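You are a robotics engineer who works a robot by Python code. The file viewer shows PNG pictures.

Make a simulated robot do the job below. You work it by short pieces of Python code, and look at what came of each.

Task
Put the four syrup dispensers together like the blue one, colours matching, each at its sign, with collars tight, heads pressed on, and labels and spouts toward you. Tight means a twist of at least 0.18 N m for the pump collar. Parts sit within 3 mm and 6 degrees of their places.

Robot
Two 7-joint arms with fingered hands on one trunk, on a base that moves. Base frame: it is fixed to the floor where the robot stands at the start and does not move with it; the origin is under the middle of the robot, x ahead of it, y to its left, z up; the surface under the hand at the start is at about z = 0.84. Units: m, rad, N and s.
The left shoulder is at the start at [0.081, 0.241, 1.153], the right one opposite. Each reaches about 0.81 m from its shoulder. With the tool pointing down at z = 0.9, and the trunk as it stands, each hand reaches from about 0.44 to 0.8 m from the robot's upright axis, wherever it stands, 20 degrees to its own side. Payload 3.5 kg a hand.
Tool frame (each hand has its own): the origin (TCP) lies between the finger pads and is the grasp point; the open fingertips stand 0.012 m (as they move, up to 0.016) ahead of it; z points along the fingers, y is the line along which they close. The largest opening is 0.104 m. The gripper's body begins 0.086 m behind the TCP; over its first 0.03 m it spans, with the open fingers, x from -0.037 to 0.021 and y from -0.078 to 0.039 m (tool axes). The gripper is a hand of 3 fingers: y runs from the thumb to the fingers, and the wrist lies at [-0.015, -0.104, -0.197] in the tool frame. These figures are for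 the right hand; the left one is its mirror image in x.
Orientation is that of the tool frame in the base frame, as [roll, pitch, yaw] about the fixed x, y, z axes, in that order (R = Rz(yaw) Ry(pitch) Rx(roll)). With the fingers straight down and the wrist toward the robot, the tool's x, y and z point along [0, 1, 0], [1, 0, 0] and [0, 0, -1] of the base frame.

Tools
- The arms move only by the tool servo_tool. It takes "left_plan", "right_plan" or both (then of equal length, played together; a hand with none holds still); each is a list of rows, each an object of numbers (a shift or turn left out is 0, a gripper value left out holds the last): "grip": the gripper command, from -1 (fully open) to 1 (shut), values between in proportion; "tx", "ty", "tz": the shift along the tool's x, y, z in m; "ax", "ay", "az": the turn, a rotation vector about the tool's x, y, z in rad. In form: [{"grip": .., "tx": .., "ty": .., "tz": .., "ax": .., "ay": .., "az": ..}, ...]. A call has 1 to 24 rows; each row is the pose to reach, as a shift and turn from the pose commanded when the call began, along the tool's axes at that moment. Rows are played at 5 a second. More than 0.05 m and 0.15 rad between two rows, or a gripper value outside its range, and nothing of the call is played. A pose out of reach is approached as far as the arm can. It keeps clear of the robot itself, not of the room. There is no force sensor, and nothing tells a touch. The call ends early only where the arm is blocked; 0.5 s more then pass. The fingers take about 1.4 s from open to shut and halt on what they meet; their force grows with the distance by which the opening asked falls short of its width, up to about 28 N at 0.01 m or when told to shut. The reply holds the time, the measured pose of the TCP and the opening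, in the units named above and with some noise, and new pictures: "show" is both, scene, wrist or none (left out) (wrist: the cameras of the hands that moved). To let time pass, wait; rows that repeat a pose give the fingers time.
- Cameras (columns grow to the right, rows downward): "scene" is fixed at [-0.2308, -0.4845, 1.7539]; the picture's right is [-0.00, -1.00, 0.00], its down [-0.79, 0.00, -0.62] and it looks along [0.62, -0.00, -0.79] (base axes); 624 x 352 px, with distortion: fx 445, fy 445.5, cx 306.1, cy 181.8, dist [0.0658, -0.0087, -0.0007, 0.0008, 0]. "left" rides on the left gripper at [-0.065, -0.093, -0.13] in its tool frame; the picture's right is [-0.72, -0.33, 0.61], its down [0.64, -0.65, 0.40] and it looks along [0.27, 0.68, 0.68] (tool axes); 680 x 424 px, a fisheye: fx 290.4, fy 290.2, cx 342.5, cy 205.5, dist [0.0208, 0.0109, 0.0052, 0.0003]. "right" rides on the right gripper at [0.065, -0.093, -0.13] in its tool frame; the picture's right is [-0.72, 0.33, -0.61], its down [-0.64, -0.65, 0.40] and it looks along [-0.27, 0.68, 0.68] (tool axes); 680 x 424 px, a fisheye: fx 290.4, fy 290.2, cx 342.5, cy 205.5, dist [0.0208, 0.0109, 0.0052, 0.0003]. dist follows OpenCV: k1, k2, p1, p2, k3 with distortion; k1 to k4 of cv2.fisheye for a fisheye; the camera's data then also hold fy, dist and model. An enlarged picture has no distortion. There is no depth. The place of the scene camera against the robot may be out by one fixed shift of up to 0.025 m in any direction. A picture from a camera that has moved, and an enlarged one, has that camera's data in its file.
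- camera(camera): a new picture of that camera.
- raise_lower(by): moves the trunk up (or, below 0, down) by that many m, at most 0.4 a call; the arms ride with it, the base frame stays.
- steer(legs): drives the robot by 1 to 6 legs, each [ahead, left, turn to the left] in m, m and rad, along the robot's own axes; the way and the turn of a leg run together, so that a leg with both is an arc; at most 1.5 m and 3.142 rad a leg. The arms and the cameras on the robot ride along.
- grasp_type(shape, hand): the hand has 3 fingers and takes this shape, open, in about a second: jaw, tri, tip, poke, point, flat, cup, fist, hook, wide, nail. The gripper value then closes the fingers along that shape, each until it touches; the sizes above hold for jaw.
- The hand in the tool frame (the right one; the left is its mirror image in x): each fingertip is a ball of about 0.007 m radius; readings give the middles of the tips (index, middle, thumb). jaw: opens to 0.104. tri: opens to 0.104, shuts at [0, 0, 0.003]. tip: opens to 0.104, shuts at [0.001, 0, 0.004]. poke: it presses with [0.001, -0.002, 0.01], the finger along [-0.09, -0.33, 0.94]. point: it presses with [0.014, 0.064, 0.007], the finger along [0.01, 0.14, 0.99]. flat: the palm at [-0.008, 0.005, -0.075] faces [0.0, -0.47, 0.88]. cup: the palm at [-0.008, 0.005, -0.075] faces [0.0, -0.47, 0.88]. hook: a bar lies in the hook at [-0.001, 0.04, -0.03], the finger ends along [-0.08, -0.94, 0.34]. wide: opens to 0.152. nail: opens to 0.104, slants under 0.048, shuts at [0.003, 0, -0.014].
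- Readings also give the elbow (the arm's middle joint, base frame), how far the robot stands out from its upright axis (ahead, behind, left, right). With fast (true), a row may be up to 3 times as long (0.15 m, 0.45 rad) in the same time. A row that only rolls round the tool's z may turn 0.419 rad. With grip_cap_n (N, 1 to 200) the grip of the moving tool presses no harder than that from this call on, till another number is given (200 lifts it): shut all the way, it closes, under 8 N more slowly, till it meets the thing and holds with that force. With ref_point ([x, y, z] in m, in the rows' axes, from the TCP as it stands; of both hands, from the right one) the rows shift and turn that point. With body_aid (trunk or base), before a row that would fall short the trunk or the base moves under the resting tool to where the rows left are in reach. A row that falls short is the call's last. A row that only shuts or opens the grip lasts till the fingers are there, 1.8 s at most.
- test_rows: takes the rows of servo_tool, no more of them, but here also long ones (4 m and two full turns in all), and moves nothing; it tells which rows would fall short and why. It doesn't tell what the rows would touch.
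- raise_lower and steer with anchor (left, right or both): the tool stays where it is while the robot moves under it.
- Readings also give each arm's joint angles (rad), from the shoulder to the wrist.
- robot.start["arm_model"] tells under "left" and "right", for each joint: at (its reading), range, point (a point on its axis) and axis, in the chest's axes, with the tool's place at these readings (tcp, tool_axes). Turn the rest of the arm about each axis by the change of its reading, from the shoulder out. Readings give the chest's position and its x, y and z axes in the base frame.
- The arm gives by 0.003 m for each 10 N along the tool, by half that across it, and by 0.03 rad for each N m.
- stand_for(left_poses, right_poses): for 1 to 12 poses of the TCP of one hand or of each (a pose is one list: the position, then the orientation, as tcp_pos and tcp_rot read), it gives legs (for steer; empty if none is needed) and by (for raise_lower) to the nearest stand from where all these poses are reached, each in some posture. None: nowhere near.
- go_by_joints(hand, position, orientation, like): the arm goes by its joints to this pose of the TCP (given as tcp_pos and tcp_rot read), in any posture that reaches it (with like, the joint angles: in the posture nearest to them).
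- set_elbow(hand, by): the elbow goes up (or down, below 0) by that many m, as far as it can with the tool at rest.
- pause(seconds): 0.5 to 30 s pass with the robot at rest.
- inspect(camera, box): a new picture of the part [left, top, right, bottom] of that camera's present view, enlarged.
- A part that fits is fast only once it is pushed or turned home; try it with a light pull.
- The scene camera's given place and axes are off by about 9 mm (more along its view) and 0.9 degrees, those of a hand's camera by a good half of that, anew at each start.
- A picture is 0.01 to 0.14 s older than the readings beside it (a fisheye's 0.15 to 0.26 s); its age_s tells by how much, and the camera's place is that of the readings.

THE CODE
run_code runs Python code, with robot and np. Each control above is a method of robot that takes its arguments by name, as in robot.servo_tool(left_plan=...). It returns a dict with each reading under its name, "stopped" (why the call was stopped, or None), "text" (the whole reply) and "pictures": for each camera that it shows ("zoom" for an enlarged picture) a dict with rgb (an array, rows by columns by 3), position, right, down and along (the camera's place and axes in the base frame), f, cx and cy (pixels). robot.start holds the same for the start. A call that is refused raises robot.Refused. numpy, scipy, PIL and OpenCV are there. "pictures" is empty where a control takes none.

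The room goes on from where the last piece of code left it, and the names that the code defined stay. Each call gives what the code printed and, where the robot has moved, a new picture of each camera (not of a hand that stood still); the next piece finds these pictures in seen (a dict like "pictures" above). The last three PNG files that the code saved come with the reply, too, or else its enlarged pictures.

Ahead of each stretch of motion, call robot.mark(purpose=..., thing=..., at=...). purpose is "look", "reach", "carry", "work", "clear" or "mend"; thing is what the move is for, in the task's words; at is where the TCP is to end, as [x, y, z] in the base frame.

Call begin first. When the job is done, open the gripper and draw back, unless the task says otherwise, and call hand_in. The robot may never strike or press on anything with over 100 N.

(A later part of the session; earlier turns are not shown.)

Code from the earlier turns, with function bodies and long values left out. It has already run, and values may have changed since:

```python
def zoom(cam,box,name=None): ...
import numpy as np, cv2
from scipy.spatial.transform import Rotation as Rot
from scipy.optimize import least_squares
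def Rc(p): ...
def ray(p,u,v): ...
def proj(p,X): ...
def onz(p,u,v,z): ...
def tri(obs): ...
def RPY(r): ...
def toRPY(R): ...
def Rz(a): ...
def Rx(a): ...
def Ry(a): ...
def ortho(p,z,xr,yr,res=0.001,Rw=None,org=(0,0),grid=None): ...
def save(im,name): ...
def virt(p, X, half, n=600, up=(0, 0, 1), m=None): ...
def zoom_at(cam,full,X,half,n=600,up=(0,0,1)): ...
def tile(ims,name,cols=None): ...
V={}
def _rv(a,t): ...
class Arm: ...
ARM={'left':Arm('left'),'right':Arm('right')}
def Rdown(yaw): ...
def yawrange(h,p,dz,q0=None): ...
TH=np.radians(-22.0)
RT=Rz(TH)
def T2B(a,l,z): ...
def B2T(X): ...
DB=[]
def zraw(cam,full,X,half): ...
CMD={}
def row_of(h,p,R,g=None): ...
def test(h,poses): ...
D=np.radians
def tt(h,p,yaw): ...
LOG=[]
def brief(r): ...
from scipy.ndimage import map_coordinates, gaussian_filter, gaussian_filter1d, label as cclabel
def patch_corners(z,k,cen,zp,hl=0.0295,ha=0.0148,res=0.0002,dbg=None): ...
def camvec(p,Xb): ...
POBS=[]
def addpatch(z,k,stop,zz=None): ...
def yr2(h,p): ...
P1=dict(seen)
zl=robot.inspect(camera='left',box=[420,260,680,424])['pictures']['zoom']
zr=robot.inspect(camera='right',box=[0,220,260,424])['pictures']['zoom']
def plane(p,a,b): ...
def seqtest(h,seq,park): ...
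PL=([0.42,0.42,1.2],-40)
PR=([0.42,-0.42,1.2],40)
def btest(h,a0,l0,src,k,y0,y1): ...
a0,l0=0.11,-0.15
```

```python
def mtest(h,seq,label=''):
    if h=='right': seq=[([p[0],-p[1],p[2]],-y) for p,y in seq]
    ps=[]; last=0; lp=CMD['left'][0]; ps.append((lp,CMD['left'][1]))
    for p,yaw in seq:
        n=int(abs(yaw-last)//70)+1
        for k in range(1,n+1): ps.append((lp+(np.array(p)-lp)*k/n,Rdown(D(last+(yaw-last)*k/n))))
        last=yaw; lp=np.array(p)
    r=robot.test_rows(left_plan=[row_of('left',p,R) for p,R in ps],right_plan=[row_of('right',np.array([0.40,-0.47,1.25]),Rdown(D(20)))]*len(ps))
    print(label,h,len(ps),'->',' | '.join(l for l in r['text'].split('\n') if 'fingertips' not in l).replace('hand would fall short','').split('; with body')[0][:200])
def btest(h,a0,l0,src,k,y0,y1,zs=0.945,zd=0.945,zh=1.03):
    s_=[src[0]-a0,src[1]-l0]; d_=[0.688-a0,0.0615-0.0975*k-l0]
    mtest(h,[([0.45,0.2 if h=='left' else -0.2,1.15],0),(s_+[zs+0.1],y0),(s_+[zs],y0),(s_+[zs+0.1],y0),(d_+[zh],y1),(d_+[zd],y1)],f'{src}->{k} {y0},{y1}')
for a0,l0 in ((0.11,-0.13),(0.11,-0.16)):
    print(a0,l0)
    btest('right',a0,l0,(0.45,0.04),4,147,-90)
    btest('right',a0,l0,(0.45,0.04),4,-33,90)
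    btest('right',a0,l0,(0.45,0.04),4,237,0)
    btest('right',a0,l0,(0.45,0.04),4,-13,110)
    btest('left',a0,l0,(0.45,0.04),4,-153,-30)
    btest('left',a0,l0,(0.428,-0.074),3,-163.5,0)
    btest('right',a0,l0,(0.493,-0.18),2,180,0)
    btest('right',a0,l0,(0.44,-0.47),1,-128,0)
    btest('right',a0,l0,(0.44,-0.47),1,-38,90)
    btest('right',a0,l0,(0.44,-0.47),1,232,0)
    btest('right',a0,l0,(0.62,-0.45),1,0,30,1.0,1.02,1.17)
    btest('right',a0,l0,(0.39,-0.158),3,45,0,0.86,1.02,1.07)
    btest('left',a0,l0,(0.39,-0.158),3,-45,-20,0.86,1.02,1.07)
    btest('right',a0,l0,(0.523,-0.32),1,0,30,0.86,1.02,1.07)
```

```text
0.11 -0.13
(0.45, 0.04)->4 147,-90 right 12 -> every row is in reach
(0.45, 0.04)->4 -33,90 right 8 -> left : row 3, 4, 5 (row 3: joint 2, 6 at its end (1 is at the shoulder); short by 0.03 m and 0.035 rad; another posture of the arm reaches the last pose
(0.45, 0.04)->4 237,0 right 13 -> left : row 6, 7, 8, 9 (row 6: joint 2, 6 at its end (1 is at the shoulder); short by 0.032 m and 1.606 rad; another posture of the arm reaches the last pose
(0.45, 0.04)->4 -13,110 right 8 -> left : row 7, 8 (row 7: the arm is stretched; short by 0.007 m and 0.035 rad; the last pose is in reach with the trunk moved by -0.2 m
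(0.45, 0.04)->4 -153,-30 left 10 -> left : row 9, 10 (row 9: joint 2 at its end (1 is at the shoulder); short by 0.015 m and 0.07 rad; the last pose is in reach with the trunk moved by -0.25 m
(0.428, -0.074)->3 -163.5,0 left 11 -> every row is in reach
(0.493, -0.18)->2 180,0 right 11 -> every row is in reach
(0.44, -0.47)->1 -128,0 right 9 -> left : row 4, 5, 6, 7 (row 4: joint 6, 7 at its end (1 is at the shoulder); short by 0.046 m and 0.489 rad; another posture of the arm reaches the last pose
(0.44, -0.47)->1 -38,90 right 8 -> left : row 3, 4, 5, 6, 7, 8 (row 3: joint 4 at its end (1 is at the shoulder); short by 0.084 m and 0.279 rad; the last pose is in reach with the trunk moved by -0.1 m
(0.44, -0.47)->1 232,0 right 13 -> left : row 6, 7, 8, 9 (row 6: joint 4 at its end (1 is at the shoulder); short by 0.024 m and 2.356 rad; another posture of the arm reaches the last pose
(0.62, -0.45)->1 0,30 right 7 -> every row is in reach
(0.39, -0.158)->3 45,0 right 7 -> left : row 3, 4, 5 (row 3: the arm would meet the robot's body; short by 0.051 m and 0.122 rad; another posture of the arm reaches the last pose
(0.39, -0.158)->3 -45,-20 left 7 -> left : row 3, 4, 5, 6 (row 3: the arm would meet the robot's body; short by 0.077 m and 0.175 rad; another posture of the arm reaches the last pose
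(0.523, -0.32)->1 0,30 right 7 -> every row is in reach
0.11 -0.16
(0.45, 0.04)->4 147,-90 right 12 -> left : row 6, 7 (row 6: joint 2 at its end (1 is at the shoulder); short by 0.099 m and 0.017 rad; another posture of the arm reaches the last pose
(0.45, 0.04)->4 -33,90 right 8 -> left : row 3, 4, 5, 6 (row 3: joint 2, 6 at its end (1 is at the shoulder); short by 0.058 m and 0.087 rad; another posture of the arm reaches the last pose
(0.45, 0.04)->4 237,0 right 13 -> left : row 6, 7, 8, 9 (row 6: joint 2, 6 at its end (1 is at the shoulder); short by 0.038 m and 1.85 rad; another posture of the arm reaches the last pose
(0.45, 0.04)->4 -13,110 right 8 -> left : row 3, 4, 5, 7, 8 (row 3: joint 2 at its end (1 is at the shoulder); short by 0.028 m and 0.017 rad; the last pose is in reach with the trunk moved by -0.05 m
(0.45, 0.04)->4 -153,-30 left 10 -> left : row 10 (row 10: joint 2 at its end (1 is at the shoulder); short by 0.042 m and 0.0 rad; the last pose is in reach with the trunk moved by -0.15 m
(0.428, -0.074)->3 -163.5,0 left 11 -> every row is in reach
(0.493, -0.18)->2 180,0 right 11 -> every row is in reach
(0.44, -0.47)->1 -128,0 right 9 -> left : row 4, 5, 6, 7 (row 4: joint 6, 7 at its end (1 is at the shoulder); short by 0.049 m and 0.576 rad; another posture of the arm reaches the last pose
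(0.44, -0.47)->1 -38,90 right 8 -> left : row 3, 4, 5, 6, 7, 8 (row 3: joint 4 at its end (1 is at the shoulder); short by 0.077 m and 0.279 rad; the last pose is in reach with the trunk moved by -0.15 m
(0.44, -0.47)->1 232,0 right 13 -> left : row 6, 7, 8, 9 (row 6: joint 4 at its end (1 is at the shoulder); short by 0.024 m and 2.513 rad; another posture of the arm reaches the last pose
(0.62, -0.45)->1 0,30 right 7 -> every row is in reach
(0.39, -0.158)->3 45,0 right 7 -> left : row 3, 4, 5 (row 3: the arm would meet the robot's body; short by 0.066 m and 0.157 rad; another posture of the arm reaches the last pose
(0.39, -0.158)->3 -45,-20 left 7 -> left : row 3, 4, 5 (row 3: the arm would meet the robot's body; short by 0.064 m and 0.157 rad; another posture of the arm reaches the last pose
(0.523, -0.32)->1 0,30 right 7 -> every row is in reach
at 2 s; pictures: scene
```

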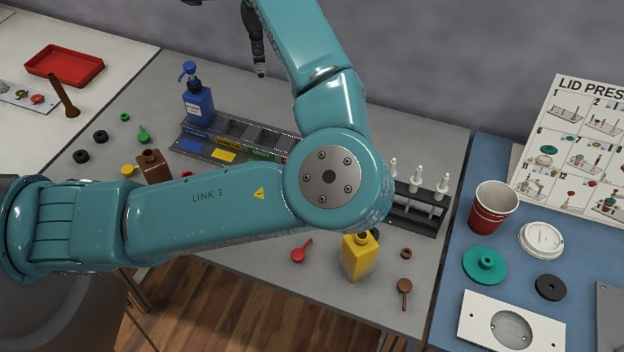

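```python
PK=[T2B(0.688,0.0615-0.0975*k,0)[:2] for k in range(5)]
print(PK)
def b2(src,k,y0,y1,zs=0.945,zd=0.945,zh=1.03):
    s_=list(src); d_=list(PK[k])
    mtest('right',[([0.5,-0.25,1.15],0),(s_+[zs+0.1],y0),(s_+[zs],y0),(s_+[zs+0.1],y0),(d_+[zh],y1),(d_+[zd],y1)],f'{src}->{k} {y0},{y1}')
for y0,y1 in ((-55,68),(125,-112),(215,-22)): b2((0.4316,-0.132),4,y0,y1)
for y0,y1 in ((-95,68),(85,-112),(175,-22)): b2((0.3694,-0.229),3,y0,y1)
for y0,y1 in ((-112,68),(68,-112),(158,-22)): b2((0.3894,-0.3514),2,y0,y1)
for y0,y1 in ((-60,68),(-150,-22),(120,-112)): b2((0.235,-0.6),1,y0,y1)
for k,src in ((1,(0.44,-0.62)),(4,(0.37,-0.79))): b2(src,k,-22,-22,1.0,1.02,1.17)
```

```text
[array([ 0.6609, -0.2007]), array([ 0.6244, -0.2911]), array([ 0.5879, -0.3815]), array([ 0.5514, -0.4719]), array([ 0.5148, -0.5623])]
(0.4316, -0.132)->4 -55,68 right 8 -> left : row 7, 8 (row 7: the arm is stretched; short by 0.029 m and 0.14 rad; the last pose is in reach with the trunk moved by -0.2 m
(0.4316, -0.132)->4 125,-112 right 11 -> every row is in reach
(0.4316, -0.132)->4 215,-22 right 13 -> left : row 6, 7, 8, 9 (row 6: joint 3, 7 at its end (1 is at the shoulder); short by 0.004 m and 0.436 rad; another posture of the arm reaches the last pose
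(0.3694, -0.229)->3 -95,68 right 10 -> left : row 4, 5, 6, 9, 10 (row 4: joint 6, 7 at its end (1 is at the shoulder); short by 0.011 m and 0.105 rad; the last pose is in reach with the trunk moved by -0.1 m
(0.3694, -0.229)->3 85,-112 right 10 -> every row is in reach
(0.3694, -0.229)->3 175,-22 right 11 -> every row is in reach
(0.3894, -0.3514)->2 -112,68 right 10 -> left : row 10 (row 10: the arm is stretched; short by 0.047 m and 0.0 rad; the last pose is in reach with the trunk moved by -0.15 m
(0.3894, -0.3514)->2 68,-112 right 9 -> left : row 9 (row 9: the arm is stretched; short by 0.033 m and 0.0 rad; the last pose is in reach with the trunk moved by -0.15 m
(0.3894, -0.3514)->2 158,-22 right 11 -> every row is in reach
(0.235, -0.6)->1 -60,68 right 8 -> left : row 8 (row 8: the arm is stretched; short by 0.064 m and 0.0 rad; the last pose is in reach with the trunk moved by -0.15 m
(0.235, -0.6)->1 -150,-22 right 10 -> every row is in reach
(0.235, -0.6)->1 120,-112 right 11 -> left : row 10, 11 (row 10: the arm is stretched; short by 0.018 m and 0.14 rad; the last pose is in reach with the trunk moved by -0.25 m
(0.44, -0.62)->1 -22,-22 right 7 -> every row is in reach
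(0.37, -0.79)->4 -22,-22 right 7 -> every row is in reach
at 2 s; pictures: scene
```

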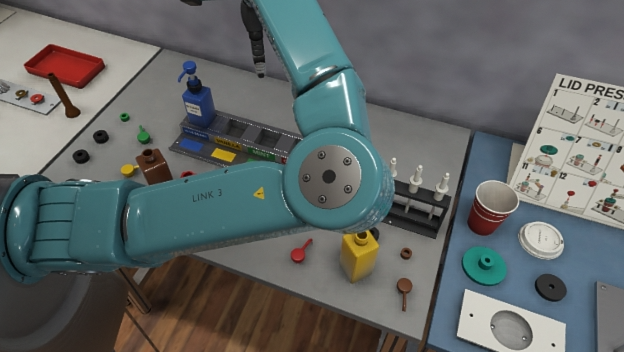

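```python
lib7 = r'''
def circfit(z,X,r,tol=0.006,rtol=0.08,res=None,arc=None,pol=0,draw=True,other=()):
    """horizontal circle near X (base frame), radius about r. Returns centre on plane z=X[2], radius, quality, overlay"""
    X=np.array(X,float); half=r*1.25+tol+0.002; res=res or half/150
    im=ortho(z,X[2],(X[0]-half,X[0]+half),(X[1]-half,X[1]+half),res=res)
    g=np.log(im.astype(np.float32)+12); sg=1.3
    gi=gaussian_filter(g,(sg,sg,0),order=(1,0,0)); gj=gaussian_filter(g,(sg,sg,0),order=(0,1,0))
    vd=X[:2]-np.array(z['position'])[:2]; a0=np.arctan2(vd[1],vd[0])
    ang=a0+(np.linspace(-np.pi,np.pi,90,endpoint=False) if arc is None else np.radians(np.linspace(arc[0],arc[1],70)))
    ui=-np.cos(ang); uj=-np.sin(ang); c0=half/res; H,W=im.shape[:2]
    def rad(I,J,ui,uj,order):
        if order==0:
            Ii=np.clip(np.rint(I).astype(int),0,H-1); Jj=np.clip(np.rint(J).astype(int),0,W-1)
            d=gi[Ii,Jj]*ui[...,None]+gj[Ii,Jj]*uj[...,None]
        else:
            d=np.stack([map_coordinates(gi[...,c],[I,J],order=1,mode='nearest')*ui+map_coordinates(gj[...,c],[I,J],order=1,mode='nearest')*uj for c in range(3)],-1)
        return np.sqrt((d**2).mean(-1)) if pol==0 else np.clip(pol*d.mean(-1),0,None)
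    T=tol/res; off=np.arange(-T,T+0.1,1.5); best=(-1,)
    for rr in np.arange(r*(1-rtol),r*(1+rtol)+1e-9,1.2*res)/res:
        I=c0+off[:,None,None]+rr*ui[None,None,:]+0*off[None,:,None]; J=c0+off[None,:,None]+rr*uj[None,None,:]+0*off[:,None,None]
        S=np.sqrt(np.minimum(rad(I,J,ui[None,None,:],uj[None,None,:],0),0.06)).mean(-1); k=np.unravel_index(np.argmax(S),S.shape)
        if S[k]>best[0]: best=(S[k],c0+off[k[0]],c0+off[k[1]],rr)
    _,ci,cj,rr=best
    for w in (4,3):
        d=np.arange(-w,w+.01,0.25); I=ci+np.outer(ui,rr+d); J=cj+np.outer(uj,rr+d); S=rad(I,J,ui[:,None],uj[:,None],1)
        b=S.argmax(1); m=S.max(1); ok=(b>0)&(b<len(d)-1)&(m>0.25*np.median(m))
        pi_=ci+ui*(rr+d[b]); pj=cj+uj*(rr+d[b])
        if ok.sum()<8: return None
        f=least_squares(lambda v:np.hypot(pi_[ok]-v[0],pj[ok]-v[1])-v[2],[ci,cj,rr],loss='cauchy',f_scale=0.6); ci,cj,rr=f.x
    q=(np.abs(f.fun)<1).sum()/len(ang)
    ov=cv2.resize(im,(300,300)); ov=np.clip(ov.astype(float)*min(2.5,235/np.percentile(ov,99)),0,255).astype(np.uint8); k=300/W
    for a,b in zip(ci+rr*ui[::3],cj+rr*uj[::3]): cv2.circle(ov,(int((b+.5)*k),int((a+.5)*k)),1,(0,255,255),-1)
    cv2.putText(ov,'%.2f r%.2f'%(q,rr*res*1e3),(3,14),0,0.5,(255,255,255),1)
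    return dict(c=np.array([X[0]+half-ci*res,X[1]+half-cj*res,X[2]]),r=rr*res,q=q,ov=ov)
'''
open('lib.py','a').write(lib7); exec(lib7)
OBJ={'neck_brown':np.array([0.4316,-0.132,0.995]),'neck_red':np.array([0.3694,-0.229,0.995]),'neck_green':np.array([0.3894,-0.3514,0.995]),'neck_yellow':onz(zr,570,352,0.995)}
print(OBJ)
ims=[];W={}
for n,X in OBJ.items():
    for c in ('left','right'):
        z=zraw(c,P1[c],X-[0,0,0.015],0.055)
        if z is None:
            if n=='neck_yellow' and c=='right':
                z=robot.inspect(camera='right',box=[215,404,255,424])['pictures']['zoom']; z['cam']='right'
            else: continue
        W[n,c]=z
        f=circfit(z,X,0.0108,pol=1); print(n,c,f and (f['c'],f['r'],f['q']))
        ims.append(f['ov'] if f else np.zeros((300,300,3),np.uint8))
        ims.append(ortho(z,0.972,(X[0]-0.045,X[0]+0.045),(X[1]-0.045,X[1]+0.045),res=0.0003))
tile(ims,'a.png',4)
```

```text
{'neck_brown': array([ 0.4316, -0.132 ,  0.995 ]), 'neck_red': array([ 0.3694, -0.229 ,  0.995 ]), 'neck_green': array([ 0.3894, -0.3514,  0.995 ]), 'neck_yellow': array([ 0.2297, -0.5856,  0.995 ])}
neck_brown left (array([ 0.4317, -0.1277,  0.995 ]), np.float64(0.010684044203387645), np.float64(0.35555555555555557))
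neck_brown right (array([ 0.4383, -0.1258,  0.995 ]), np.float64(0.010034634213992373), np.float64(1.0))
neck_red left (array([ 0.3748, -0.2296,  0.995 ]), np.float64(0.009970928594764278), np.float64(1.0))
neck_red right (array([ 0.3734, -0.226 ,  0.995 ]), np.float64(0.009975888891383308), np.float64(1.0))
neck_green left (array([ 0.3934, -0.3532,  0.995 ]), np.float64(0.009969785654913436), np.float64(1.0))
neck_green right (array([ 0.3921, -0.3506,  0.995 ]), np.float64(0.01000034859611897), np.float64(1.0))
neck_yellow right None
at 2 s; pictures: a.png
```

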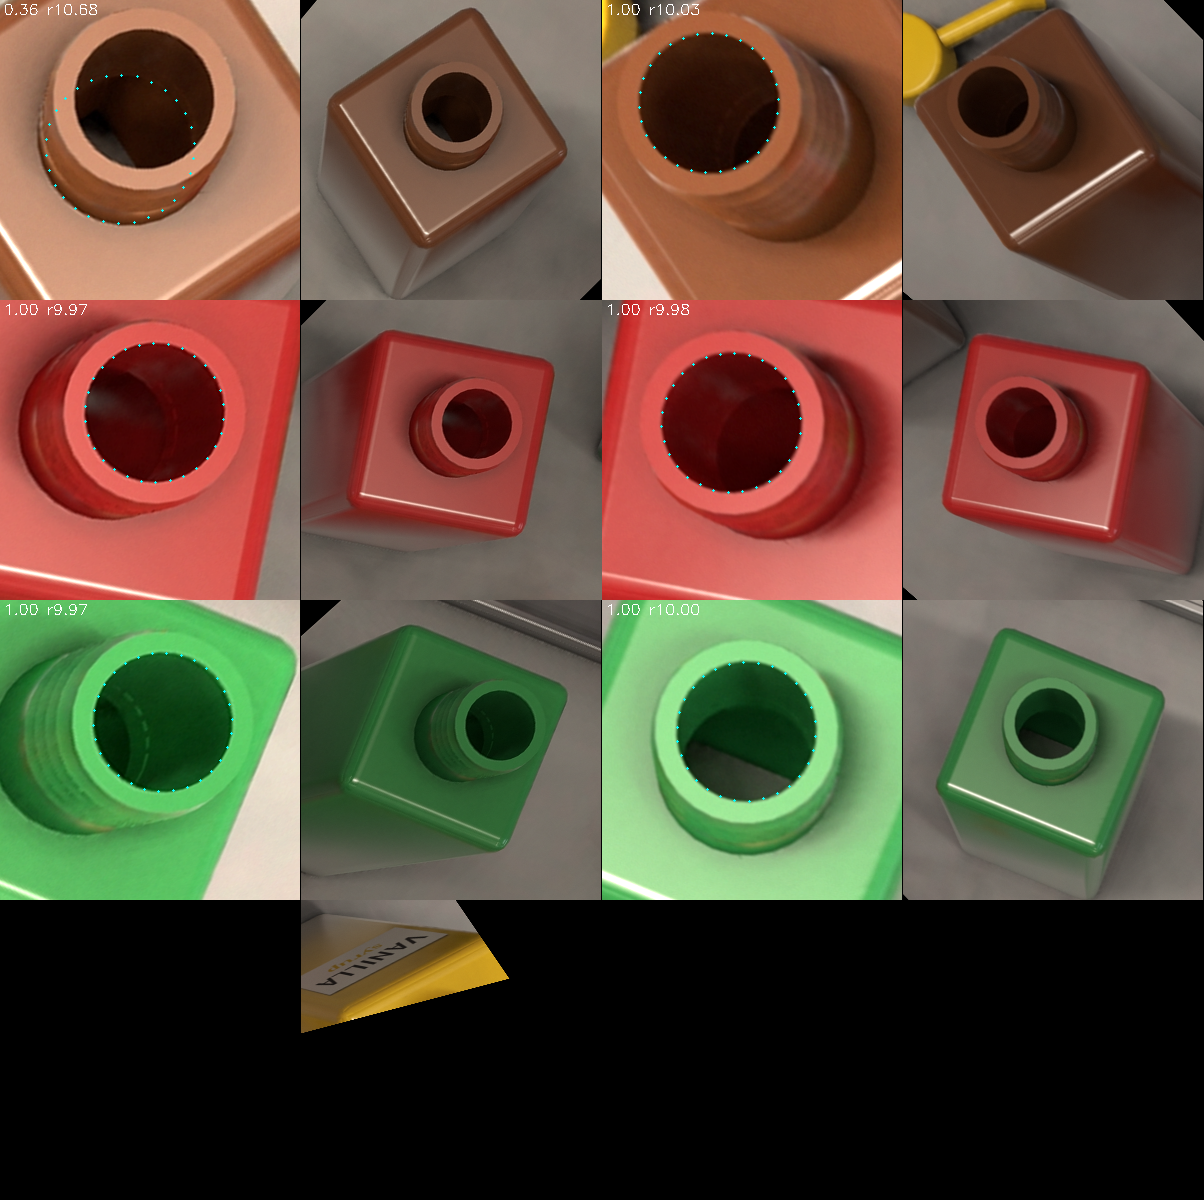

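```python
lib8 = r'''
from scipy.ndimage import uniform_filter1d
D=np.radians
def Rof(v): return Rot.from_rotvec([v[4],v[5],0]).as_matrix()@Rdown(v[3])
def V6(p,yaw,tilt=(0,0)): return np.array([p[0],p[1],p[2],D(yaw),tilt[0],tilt[1]],float)
def path(v0,wps,v=0.04,w=0.14,blend=1.2,ease=True,N=None):
    P=[np.array(v0,float)]+[np.array(x,float) for x in wps]
    def cost(d): return np.maximum(np.linalg.norm(d[...,:3],axis=-1)/v,np.linalg.norm(d[...,3:],axis=-1)/w)
    s=np.r_[0,np.cumsum([max(cost(P[i+1]-P[i]),1e-6) for i in range(len(P)-1)])]
    ds=0.02; n=max(2,int(s[-1]/ds)); ss=np.linspace(0,s[-1],n); Q=np.stack([np.interp(ss,s,[p[j] for p in P]) for j in range(6)],1)
    k=int(blend/ds)
    if len(P)>2 and k>1:
        Q=np.vstack([np.repeat(Q[:1],k,0),Q,np.repeat(Q[-1:],k,0)]); Q=uniform_filter1d(Q,2*k+1,axis=0,mode='nearest')
    c=np.r_[0,np.cumsum(cost(np.diff(Q,axis=0)))]; L=c[-1]
    def prof(n):
        u=np.ones(n)
        if ease:
            for i,e in enumerate((0.45,0.85)):
                if n>i: u[i]=min(u[i],e)
            for i,e in enumerate((0.3,0.7)):
                if n>i: u[n-1-i]=min(u[n-1-i],e)
        return u
    n=N or 1
    while not N and prof(n).sum()<L*0.999: n+=1
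    t=np.cumsum(prof(n)); t=t/t[-1]*L
    out=np.stack([np.interp(t,c,Q[:,j]) for j in range(6)],1); out[-1]=P[-1]
    return out
CV={}; GR={'left':-1,'right':-1}
def rows(h,tr,grips=None):
    CMD[h]=(CV[h][:3].copy(),Rof(CV[h]))
    return [row_of(h,x[:3],Rof(x),None if grips is None else grips[i]) for i,x in enumerate(tr)]
def chk(**trs):
    n=max(len(t) for t in trs.values()); kw={}
    for h,t in trs.items():
        t=np.vstack([t]+[t[-1:]]*(n-len(t)))
        if n>24: t=t[np.unique(np.linspace(0,n-1,24).round().astype(int))]
        kw[h+'_plan']=rows(h,t)
    r=robot.test_rows(**kw); tx=' | '.join(l for l in r['text'].split('\n') if 'fingertips' not in l).split('; with body')[0]
    return ('every row is in reach' in tx and 'fall short' not in tx),tx
MT={'right':np.array([0.0655,-0.0932,-0.1297]),'left':np.array([-0.0655,-0.0932,-0.1297])}
_m=np.array([[-0.7194,0.3262,-0.6132],[-0.6402,-0.6535,0.4038],[-0.269,0.683,0.679]]).T
_U,_s,_V=np.linalg.svd(_m); MR={'right':_U@_V}; MR['left']=np.diag([-1,1,1])@MR['right']@np.diag([-1,1,1])
def tool_of(h,p):
    R=Rc(p if 'given' not in p else p['given'])@MR[h].T; pos=(p if 'given' not in p else p['given'])['position']
    return np.array(pos)-R@MT[h],R
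NOW={}; LAST={}; STOP=[1]; MOBS=[]
def after(r,hands,quiet=False):
    LAST.update({k:v for k,v in r.items() if k!='pictures'}); LOG.append({k:v for k,v in r.items() if k!='pictures'}); STOP[0]+=1
    for c,p in r['pictures'].items(): NOW[c]=p
    for h in hands:
        if h not in r['pictures']: NOW[h]=robot.camera(camera=h)['pictures'][h]
        t,R=tool_of(h,NOW[h]); Rr=RPY(r[h+'_tcp_rot'])
        MOBS.append((h,R.T@(np.array(r[h+'_tcp_pos'])-t),Rot.from_matrix(R.T@Rr).as_rotvec()))
        if not quiet: print(h,'tcp',t,'-cmd mm',np.round((t-CV[h][:3])*1e3,1),'rot mrad',np.round(Rot.from_matrix(R@Rof(CV[h]).T).as_rotvec()*1e3,1),'yaw %.1f'%np.degrees(CV[h][3]),'open',r[h+'_opening'],'q',r[h+'_joint angles'],'t',r['clock'])
    if r['stopped']: print('STOPPED',r['stopped'])
def play(trs,grips=None,quiet=False,check=True,**kw):
    """trs: {hand: rows of state}; grips: {hand: value or list}"""
    grips=grips or {}; n=max(len(t) for t in trs.values()); T={};G={}
    for h,t in trs.items():
        t=np.array(t); T[h]=np.vstack([t]+[t[-1:]]*(n-len(t))); g=grips.get(h)
        G[h]=None if g is None else ([g]*n if np.isscalar(g) else list(g)+[g[-1]]*(n-len(g)))
    if check:
        ok,tx=chk(**T)
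        if not ok: raise Exception('not in reach: '+tx)
    m=-(-n//24); cuts=np.linspace(0,n,m+1).round().astype(int)
    for a,b in zip(cuts[:-1],cuts[1:]):
        r=robot.servo_tool(**{h+'_plan':rows(h,T[h][a:b],None if G[h] is None else G[h][a:b]) for h in T},**kw)
        for h in T:
            CV[h]=T[h][b-1].copy()
            if G[h] is not None: GR[h]=G[h][b-1]
        after(r,list(T),quiet)
        if r['stopped'] or 'short' in r['text']:
            print(r['text']); raise Exception('call ended early')
    return r
def go(h,wps,grip=None,quiet=False,check=True,kw=None,**pk):
    tr=path(CV[h],wps,**pk); return play({h:tr},{h:grip},quiet=quiet,check=check,**(kw or {}))
def gval(w): return float(np.clip(1-2*w/0.104,-1,1))
def resync(h,yawhint=None):
    t,R=tool_of(h,NOW[h]); y=np.arctan2(R[1,1],R[0,1]); y0=CV[h][3] if yawhint is None else D(yawhint); y+=2*np.pi*np.round((y0-y)/2/np.pi)
    tl=Rot.from_matrix(R@Rdown(y).T).as_rotvec(); CV[h]=np.array([*t,y+tl[2],tl[0],tl[1]])
# ---- calibration
CAL={c:np.zeros(6) for c in ('left','right','scene')}
def cor(p,cam=None):
    cam=cam or p['cam']; g=p.get('given',{k:np.array(p[k]) for k in ('position','right','down','along')}); q=dict(p); R=Rc(g); e=CAL[cam]
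    R2=R@Rot.from_rotvec(e[3:]).as_matrix(); q.update(position=g['position']+R@e[:3],right=R2[:,0],down=R2[:,1],along=R2[:,2],given=g,cam=cam); return q
def zc(cam,X,half):
    z=zraw(cam,cor(NOW[cam],cam),np.array(X,float),half)
    if z is None: return None
    z['stop']=STOP[0]; return cor(z)
COBS=[]; RAD={}; RACK=np.array([0.613,0.0615,0.850,0.0,0.0975,0.06])
def given(z): return z.get('given',z)
def addcirc(z,name,f,rtype,arc=None,w=1.0):
    vd=f['c'][:2]-np.array(z['position'])[:2]; a0=np.arctan2(vd[1],vd[0])
    ang=a0+(np.linspace(-np.pi,np.pi,6,endpoint=False) if arc is None else np.radians(np.linspace(arc[0],arc[1],5)))
    P=f['c']+f['r']*np.stack([np.cos(ang),np.sin(ang),0*ang],1); g=given(z)
    COBS[:]=[o for o in COBS if not(o['name']==name and o['cam']==z['cam'] and o['stop']==z.get('stop',1) and o['rt']==rtype)]
    COBS.append(dict(cam=z['cam'],stop=z.get('stop',1),name=name,rt=rtype,pos=np.array(g['position']),R=Rc(g),d=camvec(z,P),w=w))
    OBJ.setdefault(name,f['c'].copy()); RAD.setdefault(rtype,f['r'])
def patch_model(k,rk):
    c=np.array([[.25,.5],[.25,-.5],[-.25,-.5],[-.25,.5]])*rk[5]+[0,-k*rk[4]]
    return np.c_[c@Rz(rk[3])[:2,:2].T+rk[:2],np.full(4,rk[2])]@RT.T
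def patches(cam,ks=range(5)):
    out=[]
    for k in ks:
        M=patch_model(k,RACK); cen=B2T(M.mean(0)); z=zc(cam,M.mean(0),0.05)
        if z is None: continue
        C=patch_corners(z,k,cen,RACK[2])
        if C is None: continue
        g=given(z); POBS.append(dict(cam=cam,stop=STOP[0],k=k,pos=np.array(g['position']),R=Rc(g),d=camvec(z,C@RT.T)))
        out.append((k,np.round((C.mean(0)-cen)[:2]*1e3,1).tolist()))
    print(cam,'patches (a,l error mm)',out)
ZG={}; PRI={}
def BA(verbose=True,sv=0.00025,sr=0.0006):
    global RACK
    names=sorted({o['name'] for o in COBS}); rts=sorted({o['rt'] for o in COBS}); cams=['left','right','scene']
    views=sorted({(o['cam'],o['stop']) for o in POBS+COBS if o['cam']!='scene'}); vi={v:i for i,v in enumerate(views)}
    x0=np.r_[np.concatenate([CAL[c] for c in cams]),RACK,np.concatenate([OBJ[n] for n in names]+[[]]),[RAD[t] for t in rts],np.zeros(6*len(views))]
    io=24; ir=io+3*len(names); iv=ir+len(rts); ni={n:i for i,n in enumerate(names)}; ri={t:i for i,t in enumerate(rts)}
    obs=POBS+COBS; groups={}
    for n in names:
        if ZG.get(n): groups.setdefault(ZG[n],[]).append(ni[n])
    Dv=np.vstack([o['d'] for o in obs]); oi=np.concatenate([[i]*len(o['d']) for i,o in enumerate(obs)]); Rg=np.array([o['R'] for o in obs]); Pg=np.array([o['pos'] for o in obs])
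    ci=np.array([cams.index(o['cam']) for o in obs]); vv=np.array([vi.get((o['cam'],o['stop']),-1) for o in obs]); nP=4*len(POBS)
    pk=np.array([o['k'] for o in POBS]); cn=np.concatenate([[ni[o['name']]]*len(o['d']) for o in COBS]+[[]]).astype(int); cr=np.concatenate([[ri[o['rt']]]*len(o['d']) for o in COBS]+[[]]).astype(int); cw=np.concatenate([[o['w']]*len(o['d']) for o in COBS]+[[]])
    def res(x,det=False):
        E=x[:18].reshape(3,6); Vw=np.vstack([x[iv:].reshape(-1,6),np.zeros((1,6))]); e=E[ci]+Vw[vv]
        R=Rg@Rot.from_rotvec(e[:,3:]).as_matrix(); O=Pg+np.einsum('nij,nj->ni',Rg,e[:,:3])
        d=np.einsum('nij,nj->ni',R[oi],Dv); o=O[oi]; rk=x[18:24]; PM=np.array([patch_model(k,rk) for k in range(5)])[pk].reshape(-1,3)
        t=(rk[2]-o[:nP,2])/d[:nP,2]; r1=(o[:nP]+t[:,None]*d[:nP]-PM)[:,:2]; s1=0.00008+0.00025*t
        C=x[io:ir].reshape(-1,3); t2=(C[cn,2]-o[nP:,2])/d[nP:,2]; r2=np.linalg.norm((o[nP:]+t2[:,None]*d[nP:]-C[cn])[:,:2],axis=1)-x[ir:iv][cr]; s2=(0.0001+0.0003*t2)/cw
        if det: return r1,r2,Vw
        pr=[(E[:2]/[.004,.004,.004,.007,.007,.007]).ravel(),E[2]/[.02,.02,.02,.015,.015,.015],(Vw[:-1]/[sv,sv,sv,sr,sr,sr]).ravel(),[(rk[5]-0.06)/0.0002],((C-x0[io:ir].reshape(-1,3))/0.02).ravel()]
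        for g in groups.values(): pr.append((C[g,2]-C[g,2].mean())/0.0001)
        for n,(z,s) in PRI.items():
            if n in ni: pr.append([(C[ni[n],2]-z)/s])
        rr=np.r_[(r1/s1[:,None]).ravel(),r2/s2]; rr=np.sign(rr)*np.sqrt(2*4*(np.sqrt(1+rr**2/4)-1))
        return np.r_[rr,np.concatenate(pr)]
    f=least_squares(res,x0,x_scale=0.001,max_nfev=25,method='lm'); x=f.x
    sd=np.sqrt(np.diag(np.linalg.pinv(f.jac.T@f.jac)))
    for i,c in enumerate(cams): CAL[c]=x[6*i:6*i+6].copy()
    RACK=x[18:24].copy()
    for n in names: OBJ[n]=x[io+3*ni[n]:io+3*ni[n]+3].copy(); SD[n]=sd[io+3*ni[n]:io+3*ni[n]+3]
    for t in rts: RAD[t]=x[ir+ri[t]]
    r1,r2,Vw=res(x,True)
    if verbose:
        for i,c in enumerate(cams): print(c,np.round(CAL[c]*1e3,1),'sd',np.round(sd[6*i:6*i+6]*1e3,1))
        print('rack',RACK,'sd',np.round(sd[18:21]*1e3,1),'rms mm',np.round([r1.std()*1e3,r2.std()*1e3 if len(r2) else 0],2),'view corr max',np.round(np.abs(Vw).max(0)*1e3,1),'rad',{t:round(float(RAD[t])*1e3,2) for t in rts})
        j=0
        for o in COBS:
            m=np.abs(r2[j:j+len(o['d'])]).max(); j+=len(o['d'])
            if m>0.0008: print('  outlier',o['name'],o['cam'],o['stop'],round(m*1e3,1))
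    return Vw,views
SD={}
'''
open('lib.py','a').write(lib8); exec(lib8)
NOW.update(P1); NOW['scene']=robot.camera(camera='scene')['pictures']['scene']
zr['cam']='right'; W['neck_yellow','right']=zr
for (n,c),z in W.items():
    z['stop']=1
    f=circfit(z,OBJ[n]+([0.004,0,0] if n!='neck_yellow' else 0),0.0100,pol=1,rtol=0.04); print(n,c,f['c'],f['r'],f['q'])
    if f['q']>0.7: addcirc(z,n,f,'neck',w=0.3 if n=='neck_yellow' else 1); ZG[n]='neck'
for n,kk in (('neck_brown','br'),('neck_red','rd'),('neck_green','gr')):
    for c in 'slr':
        z=V[kk+c]['raw']; z['stop']=0
        f=circfit(z,OBJ[n]+([0.006,0,0] if c=='s' else 0),0.0100,pol=1,rtol=0.05,tol=0.009); print(n,c,f['c'],f['r'],f['q'])
        if f['q']>0.7: addcirc(z,n,f,'neck')
BA(); print(OBJ,SD)
for h in ('left','right'):
    CV[h]=V6([0,0,0],0); resync(h); print(h,CV[h]); CV[h][3:]=0
```

```text
neck_brown left [ 0.4389 -0.1312  0.995 ] 0.00999389438642202 1.0
neck_brown right [ 0.4383 -0.1258  0.995 ] 0.010027436309041059 1.0
neck_red left [ 0.3748 -0.2296  0.995 ] 0.009968992120664648 1.0
neck_red right [ 0.3734 -0.226   0.995 ] 0.009971650807678693 1.0
neck_green left [ 0.3934 -0.3532  0.995 ] 0.009973893978710222 1.0
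neck_green right [ 0.392  -0.3506  0.995 ] 0.010004602830080414 1.0
neck_yellow right [ 0.2288 -0.5874  0.995 ] 0.009455655248428396 0.5
neck_brown s [ 0.4463 -0.1263  0.995 ] 0.010153766080991453 1.0
neck_brown l [ 0.4349 -0.1308  0.995 ] 0.009952354724932704 1.0
neck_brown r [ 0.4352 -0.1274  0.995 ] 0.009909966698064824 1.0
neck_red s [ 0.38  -0.227  0.995] 0.010163086508120494 1.0
neck_red l [ 0.3707 -0.2286  0.995 ] 0.009904976717406262 1.0
neck_red r [ 0.3704 -0.2273  0.995 ] 0.00991485309619645 1.0
neck_green s [ 0.3987 -0.3532  0.995 ] 0.010150190787427378 1.0
neck_green l [ 0.389  -0.3514  0.995 ] 0.009783171993393075 0.8444444444444444
neck_green r [ 0.3891 -0.3514  0.995 ] 0.009897366683988796 1.0
left [-2.   2.3 -1.2 -6.3  7.1  1.6] sd [2.8 2.8 2.8 3.1 2.2 3.3]
right [  1.5   1.    2.2 -14.2  -7.8  -5.7] sd [2.8 2.8 2.8 3.  2.3 3.2]
scene [  2.7   0.2   5.  -12.6  -2.4  -1.6] sd [3.8 3.2 3.4 1.8 3.  3.7]
rack [0.6098 0.0605 0.8449 0.0094 0.0982 0.0601] sd [3. 3. 3.] rms mm [0.08 0.12] view corr max [0.1 0.4 0.5 0.6 0.3 1. ] rad {'neck': 10.02}
{'neck_brown': array([ 0.4328, -0.1297,  0.9896]), 'neck_red': array([ 0.3678, -0.2294,  0.9896]), 'neck_green': array([ 0.3865, -0.3547,  0.9896]), 'neck_yellow': array([ 0.2297, -0.5856,  0.995 ])} {'neck_brown': array([0.0028, 0.0028, 0.0028]), 'neck_green': array([0.0029, 0.0028, 0.0028]), 'neck_red': array([0.0028, 0.0028, 0.0028])}
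left [ 0.4111 -0.0133  1.3577 -0.0002 -0.0014  0.0015]
right [ 0.3815 -0.421   1.3085 -0.0003 -0.0002 -0.0042]
at 2 s; pictures: none, as the robot has not moved
```

```python
def RK(k,da=0,z=0):  # pocket k, in base frame
    v=Rz(RACK[3])[:2,:2]@np.array([PA+da,-k*RACK[4]])+RACK[:2]; return T2B(v[0],v[1],z)
PA=0.075
# rack top plane and pocket edges from the start zooms
ims=[]
for z in DB:
    if z['cam']!='scene' and z['what'][1] in (1,2,3):
        k=z['what'][1]; c=RK(k,0,0); ims.append(ortho(cor(z),0.875,(-0.05,0.05),(-0.05,0.05),res=0.00025,Rw=Rz(TH+RACK[3]),org=c[:2]))
for im in ims:
    cv2.line(im,(200,0),(200,400),(255,255,0),1); cv2.line(im,(0,200),(400,200),(255,255,0),1)
tile(ims,'a.png',3)
Y=np.array([0.226,-0.59])
tr1=path(CV['right'],[V6([*Y,1.05],-152)],w=0.145); print(len(tr1),chk(right=tr1))
tr2=path(tr1[-1],[V6([*Y,0.955],-152),V6([*Y,1.02],-152),V6([0.35,-0.52,1.13],-110),V6(RK(1,0,1.13),-22),V6(RK(1,0,0.955),-22)]); print(len(tr2),chk(right=np.vstack([tr1,tr2])))
```

```text
20 (True, 'every row is in reach')
25 (False, 'right hand would fall short: row 23, 24 (row 23: joint 1, 2 at its end (1 is at the shoulder); short by 0.059 m and 0.0 rad; another posture of the arm reaches the last pose')
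at 2 s; pictures: scene, a.png
```

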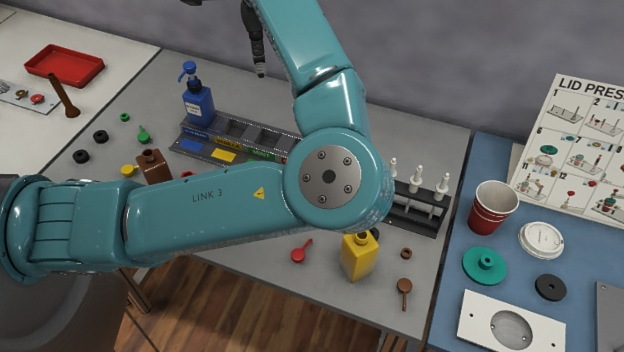

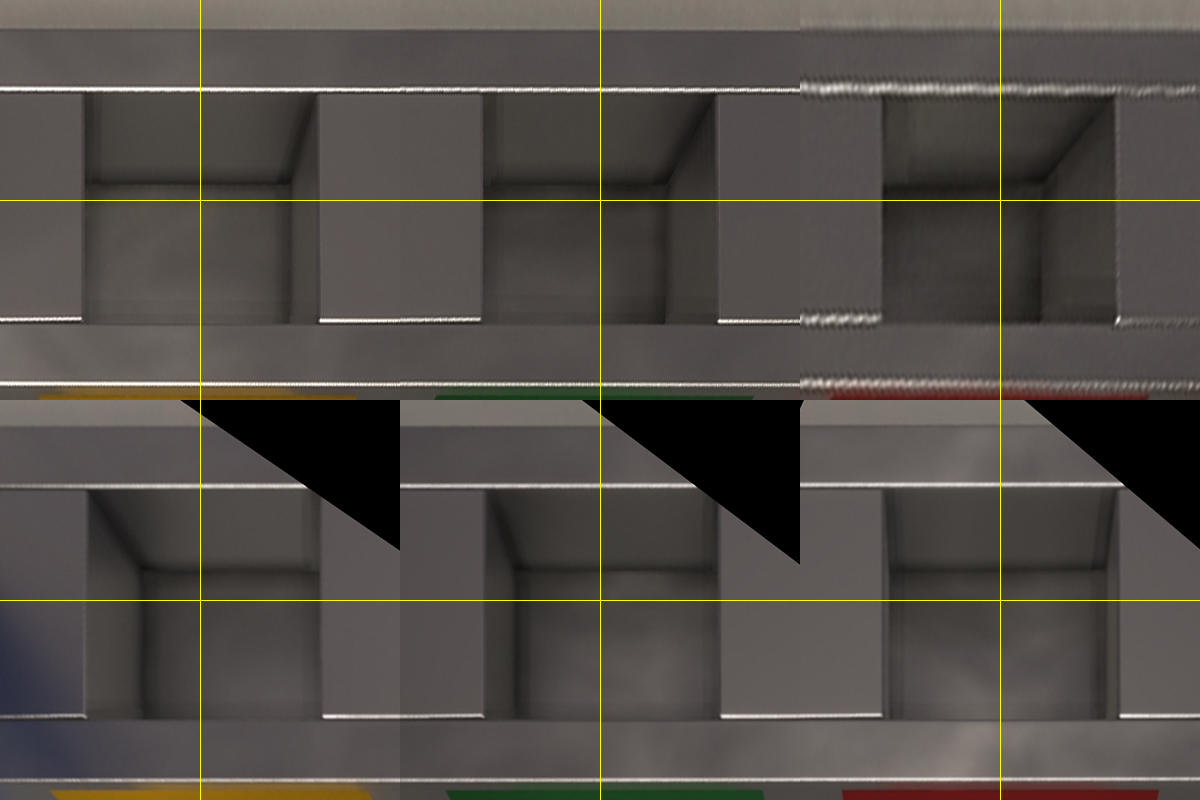

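```python
def chest(): return np.array(LAST['chest position']),np.array(LAST['chest axes']).T
LAST.update({k:v for k,v in LOG[0].items() if k!='pictures'})
def iksim(h,tr,q,mid=0.3):
    Cp,CR=chest(); out=[]
    for x in tr:
        q,e=ARM[h].ik(CR.T@(x[:3]-Cp),CR.T@Rof(x),q,it=40,mid=mid); out.append(np.r_[q,e])
    return np.array(out)
back=np.vstack([tr2[::-1],tr1[-1:]])
o=iksim('right',back,np.array([1.2,0.64,-1.1,1.58,0.65,-1.24,0.88])); print(np.round(o[::2],2)); print(o[-1])
qh=iksim('right',[V6([*Y,1.07],-152)],o[-1,:7])[0]; print(qh)
q0=np.array(LAST['right_joint angles']); Cp,CR=chest()
for t in np.linspace(0,1,9):
    p,R,Ps=ARM['right'].fk(q0+(qh[:7]-q0)*t); R=CR@R; print(Cp+CR@p,'z',R[:,2],'elbow',Cp+CR@Ps[3],'wrist',Cp+CR@Ps[6])
o1=iksim('right',tr1,q0,0.1); print(np.round(o1[::3],2))
```

```text
[[ 1.07  0.61 -1.12  1.27  0.55 -1.18  1.07  0.  ]
 [ 1.16  0.65 -1.16  1.34  0.62 -1.25  1.08  0.  ]
 [ 1.38  0.71 -1.28  1.41  0.79 -1.34  1.09  0.  ]
 [ 1.61  0.8  -1.46  1.53  0.94 -1.46  1.26  0.  ]
 [ 1.72  0.92 -1.62  1.7   0.98 -1.59  1.56  0.  ]
 [ 1.81  1.03 -1.72  1.82  1.03 -1.72  1.81  0.  ]
 [ 1.88  1.14 -1.8   1.9   1.09 -1.84  2.01  0.  ]
 [ 1.91  1.26 -1.82  1.95  1.14 -1.96  2.18  0.  ]
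 [ 2.26  1.36 -2.22  1.95  1.24 -1.98  2.36  0.  ]
 [ 2.49  1.45 -2.54  1.94  1.27 -1.98  2.54  0.  ]
 [ 0.91  1.6  -1.04  1.9   1.26 -1.98  2.7   0.  ]
 [ 0.41  1.65 -0.79  1.79  1.36 -1.74  2.85  0.  ]
 [-0.22  2.03 -0.42  1.83  1.69 -1.41  2.84  0.  ]]
[-0.2414  2.1467 -0.4598  1.8411  1.7879 -1.3341  2.8016  0.    ]
[-0.1875  2.1877 -0.4849  1.8523  1.8222 -1.3543  2.7702  0.    ]
[ 0.3824 -0.4208  1.3068] z [ 0.0034 -0.0013 -1.    ] elbow [ 0.0311 -0.5255  1.4054] wrist [ 0.3105 -0.4356  1.46  ]
[ 0.3788 -0.4281  1.2663] z [-0.117   0.1552 -0.9809] elbow [ 0.0367 -0.5224  1.4142] wrist [ 0.3247 -0.4462  1.4262]
[ 0.3722 -0.439   1.2276] z [-0.1703  0.2944 -0.9404] elbow [ 0.0436 -0.5191  1.4226] wrist [ 0.3333 -0.4578  1.3918]
[ 0.3619 -0.4542  1.1906] z [-0.1621  0.396  -0.9038] elbow [ 0.0517 -0.5155  1.4304] wrist [ 0.3365 -0.4705  1.3577]
[ 0.3469 -0.474   1.1558] z [-0.111   0.4434 -0.8894] elbow [ 0.061  -0.5117  1.4375] wrist [ 0.3343 -0.484   1.3249]
[ 0.326  -0.4985  1.1245] z [-0.0438  0.4259 -0.9037] elbow [ 0.0713 -0.5077  1.4438] wrist [ 0.3271 -0.4982  1.2943]
[ 0.2987 -0.5269  1.0983] z [ 0.011   0.3406 -0.9402] elbow [ 0.0826 -0.5033  1.4492] wrist [ 0.3156 -0.5129  1.2667]
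[ 0.265  -0.5579  1.0794] z [ 0.0301  0.1937 -0.9806] elbow [ 0.0948 -0.4987  1.4536] wrist [ 0.3002 -0.528   1.2428]
[ 0.226 -0.59   1.07 ] z [-0. -0. -1.] elbow [ 0.1079 -0.4939  1.4568] wrist [ 0.2819 -0.5432  1.2234]
[[ 0.52  1.9   0.02  2.02  1.76 -1.3   0.51  0.  ]
 [ 0.68  2.01 -0.27  2.2   1.56 -1.29  0.99  0.  ]
 [ 0.62  2.08 -0.38  2.3   1.4  -1.36  1.49  0.  ]
 [ 0.44  2.12 -0.41  2.31  1.34 -1.45  1.95  0.  ]
 [ 0.23  2.13 -0.43  2.23  1.39 -1.5   2.34  0.  ]
 [ 0.02  2.11 -0.44  2.07  1.53 -1.48  2.63  0.  ]
 [-0.19  2.12 -0.45  1.87  1.74 -1.38  2.8   0.  ]]
at 2 s; pictures: none, as the robot has not moved
```

```python
tr1=path(CV['right'],[V6([*Y,1.05],-152)],w=0.145)
for zc_,ym,xm in [(z_,y_,x_) for z_ in (1.03,1.06) for y_ in (-120,-90,-60,-30) for x_ in ((0.41,-0.47),(0.34,-0.5))]:
    tr2=path(tr1[-1],[V6([*Y,0.955],-152),V6([*Y,zc_-0.02],-152),V6([*xm,zc_],ym),V6(RK(1,0,zc_),-22),V6(RK(1,0,0.955),-22)])
    T=np.vstack([tr1[3::4],tr2[np.linspace(0,len(tr2)-1,19).round().astype(int)]])
    print(zc_,ym,xm,len(tr2),chk(right=T)[1][:150])
```

```text
1.03 -120 (0.41, -0.47) 23 every row is in reach
1.03 -120 (0.34, -0.5) 22 every row is in reach
1.03 -90 (0.41, -0.47) 22 every row is in reach
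1.03 -90 (0.34, -0.5) 22 every row is in reach
1.03 -60 (0.41, -0.47) 24 every row is in reach
1.03 -60 (0.34, -0.5) 25 every row is in reach
1.03 -30 (0.41, -0.47) 27 every row is in reach
1.03 -30 (0.34, -0.5) 29 every row is in reach
1.06 -120 (0.41, -0.47) 25 every row is in reach
1.06 -120 (0.34, -0.5) 23 every row is in reach
1.06 -90 (0.41, -0.47) 23 every row is in reach
1.06 -90 (0.34, -0.5) 24 every row is in reach
1.06 -60 (0.41, -0.47) 25 every row is in reach
1.06 -60 (0.34, -0.5) 27 every row is in reach
1.06 -30 (0.41, -0.47) 29 every row is in reach
1.06 -30 (0.34, -0.5) 31 every row is in reach
at 2 s; pictures: scene
```

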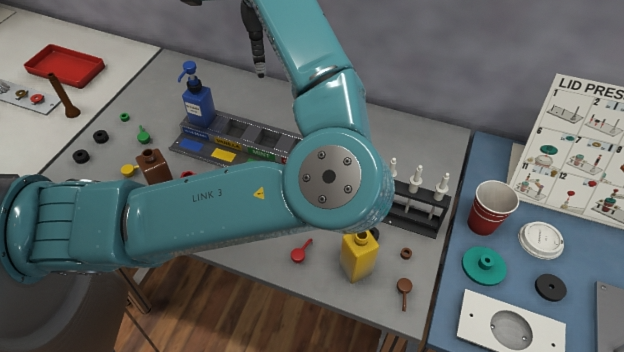

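```python
robot.mark(purpose='reach',thing='yellow bottle',at=[0.226,-0.59,0.955])
r=play({'right':tr1},{'right':-1}); print(r['text'])
```

```text
right tcp [ 0.2245 -0.5898  1.0505] -cmd mm [-1.5  0.2  0.5] rot mrad [ 0.2 -2.1  2.6] yaw -152.0 open 0.1033 q [0.325, 1.78, -0.642, 1.843, 1.475, -1.773, 2.829] t 6.7
clock: 6.7
left_tcp_pos: [0.41, -0.0141, 1.3581]
left_tcp_rot: [-3.139, 0.0, 1.569]
left_opening: 0.1039
left_shape: jaw
left_fingertips: [[-0.0059, 0.0574, 0.0036], [0.0106, 0.0588, 0.004], [0.0003, -0.0588, 0.0025]]
left_joint angles: [2.002, 0.113, -1.107, 1.656, 1.309, -2.011, 1.419]
left_elbow: [0.3198, 0.2498, 1.4293]
right_tcp_pos: [0.2258, -0.5903, 1.0506]
right_tcp_rot: [-3.138, 0.001, -1.08]
right_opening: 0.1033
right_shape: jaw
right_fingertips: [[0.0055, 0.0578, 0.0028], [-0.0113, 0.0583, 0.0042], [0.0001, -0.0589, 0.0021]]
right_joint angles: [0.325, 1.78, -0.642, 1.843, 1.475, -1.773, 2.829]
right_elbow: [0.0503, -0.5401, 1.355]
right joints allow a turn about the tool's z of: [0.175, -6.283]
trunk travel left (down, up): [-0.4, 0.354]
robot x, y, heading: [-0.001, -0.0028, 0.001]
stands out: [0.485, 0.24, 0.311, 0.633]
chest position: [0.0227, 0.0, 1.3068]
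chest axes: [[0.9981, 0.0, -0.0612], [0.0, 1.0, 0.0], [0.0612, 0.0, 0.9981]]
at 7 s; pictures: scene, right
```

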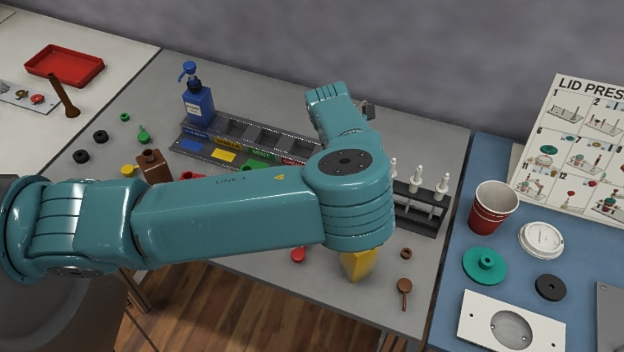

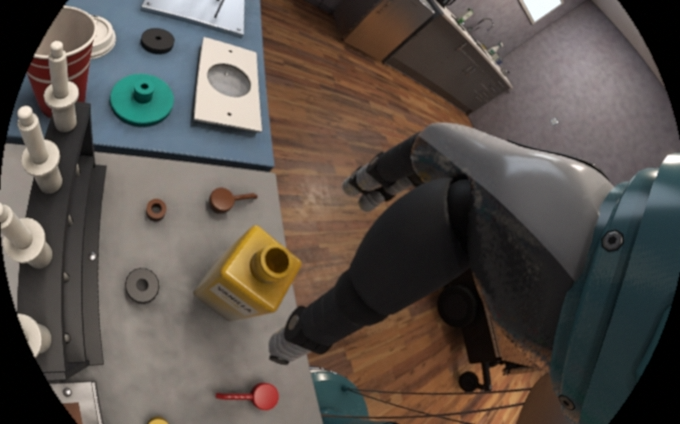

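```python
ST={}
def snap(cam,name,X,half):
    z=zc(cam,X,half)
    if z is not None: ST[name,cam,STOP[0]]=z
    return z
cR=cor(NOW['right'],'right'); NOW['scene']=seen['scene']
OBJ['neck_yellow']=onz(cR,274,262,0.9896)
G={'sl_brown':onz(cR,156,208,0.857),'col4':onz(cR,142,285,0.862),'hd_brown':onz(cR,221,199,0.865),'hd_red':onz(cR,265,396,0.865),'neck_yellow':OBJ['neck_yellow']}
print(G)
ims=[]
for n,X in G.items():
    for c in ('right','scene'):
        z=snap(c,n,X,0.055 if n[:2] in('hd','ne') else 0.03)
        ims.append(virt(z,X,0.05 if n[:2] in('hd','ne') else 0.025,400))
tile(ims,'a.png',4)
ims=[]
for i,(u,v) in enumerate(((62,92),(40,158),(25,240))):
    X=onz(cR,u,v,0.985); print(X)
    for c in ('right','scene'):
        z=snap(c,'pump%d'%(4-i),X,0.06); ims.append(virt(z,X,0.055,500))
tile(ims[0::2]+ims[1::2],'b.png',3)
```

```text
{'sl_brown': array([ 0.2653, -0.72  ,  0.857 ]), 'col4': array([ 0.3123, -0.6457,  0.862 ]), 'hd_brown': array([ 0.1882, -0.7037,  0.865 ]), 'hd_red': array([ 0.2561, -0.4814,  0.865 ]), 'neck_yellow': array([ 0.2299, -0.6055,  0.9896])}
[ 0.3409 -0.7875  0.985 ]
[ 0.3626 -0.7329  0.985 ]
[ 0.3823 -0.6808  0.985 ]
at 7 s; pictures: a.png, b.png
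```

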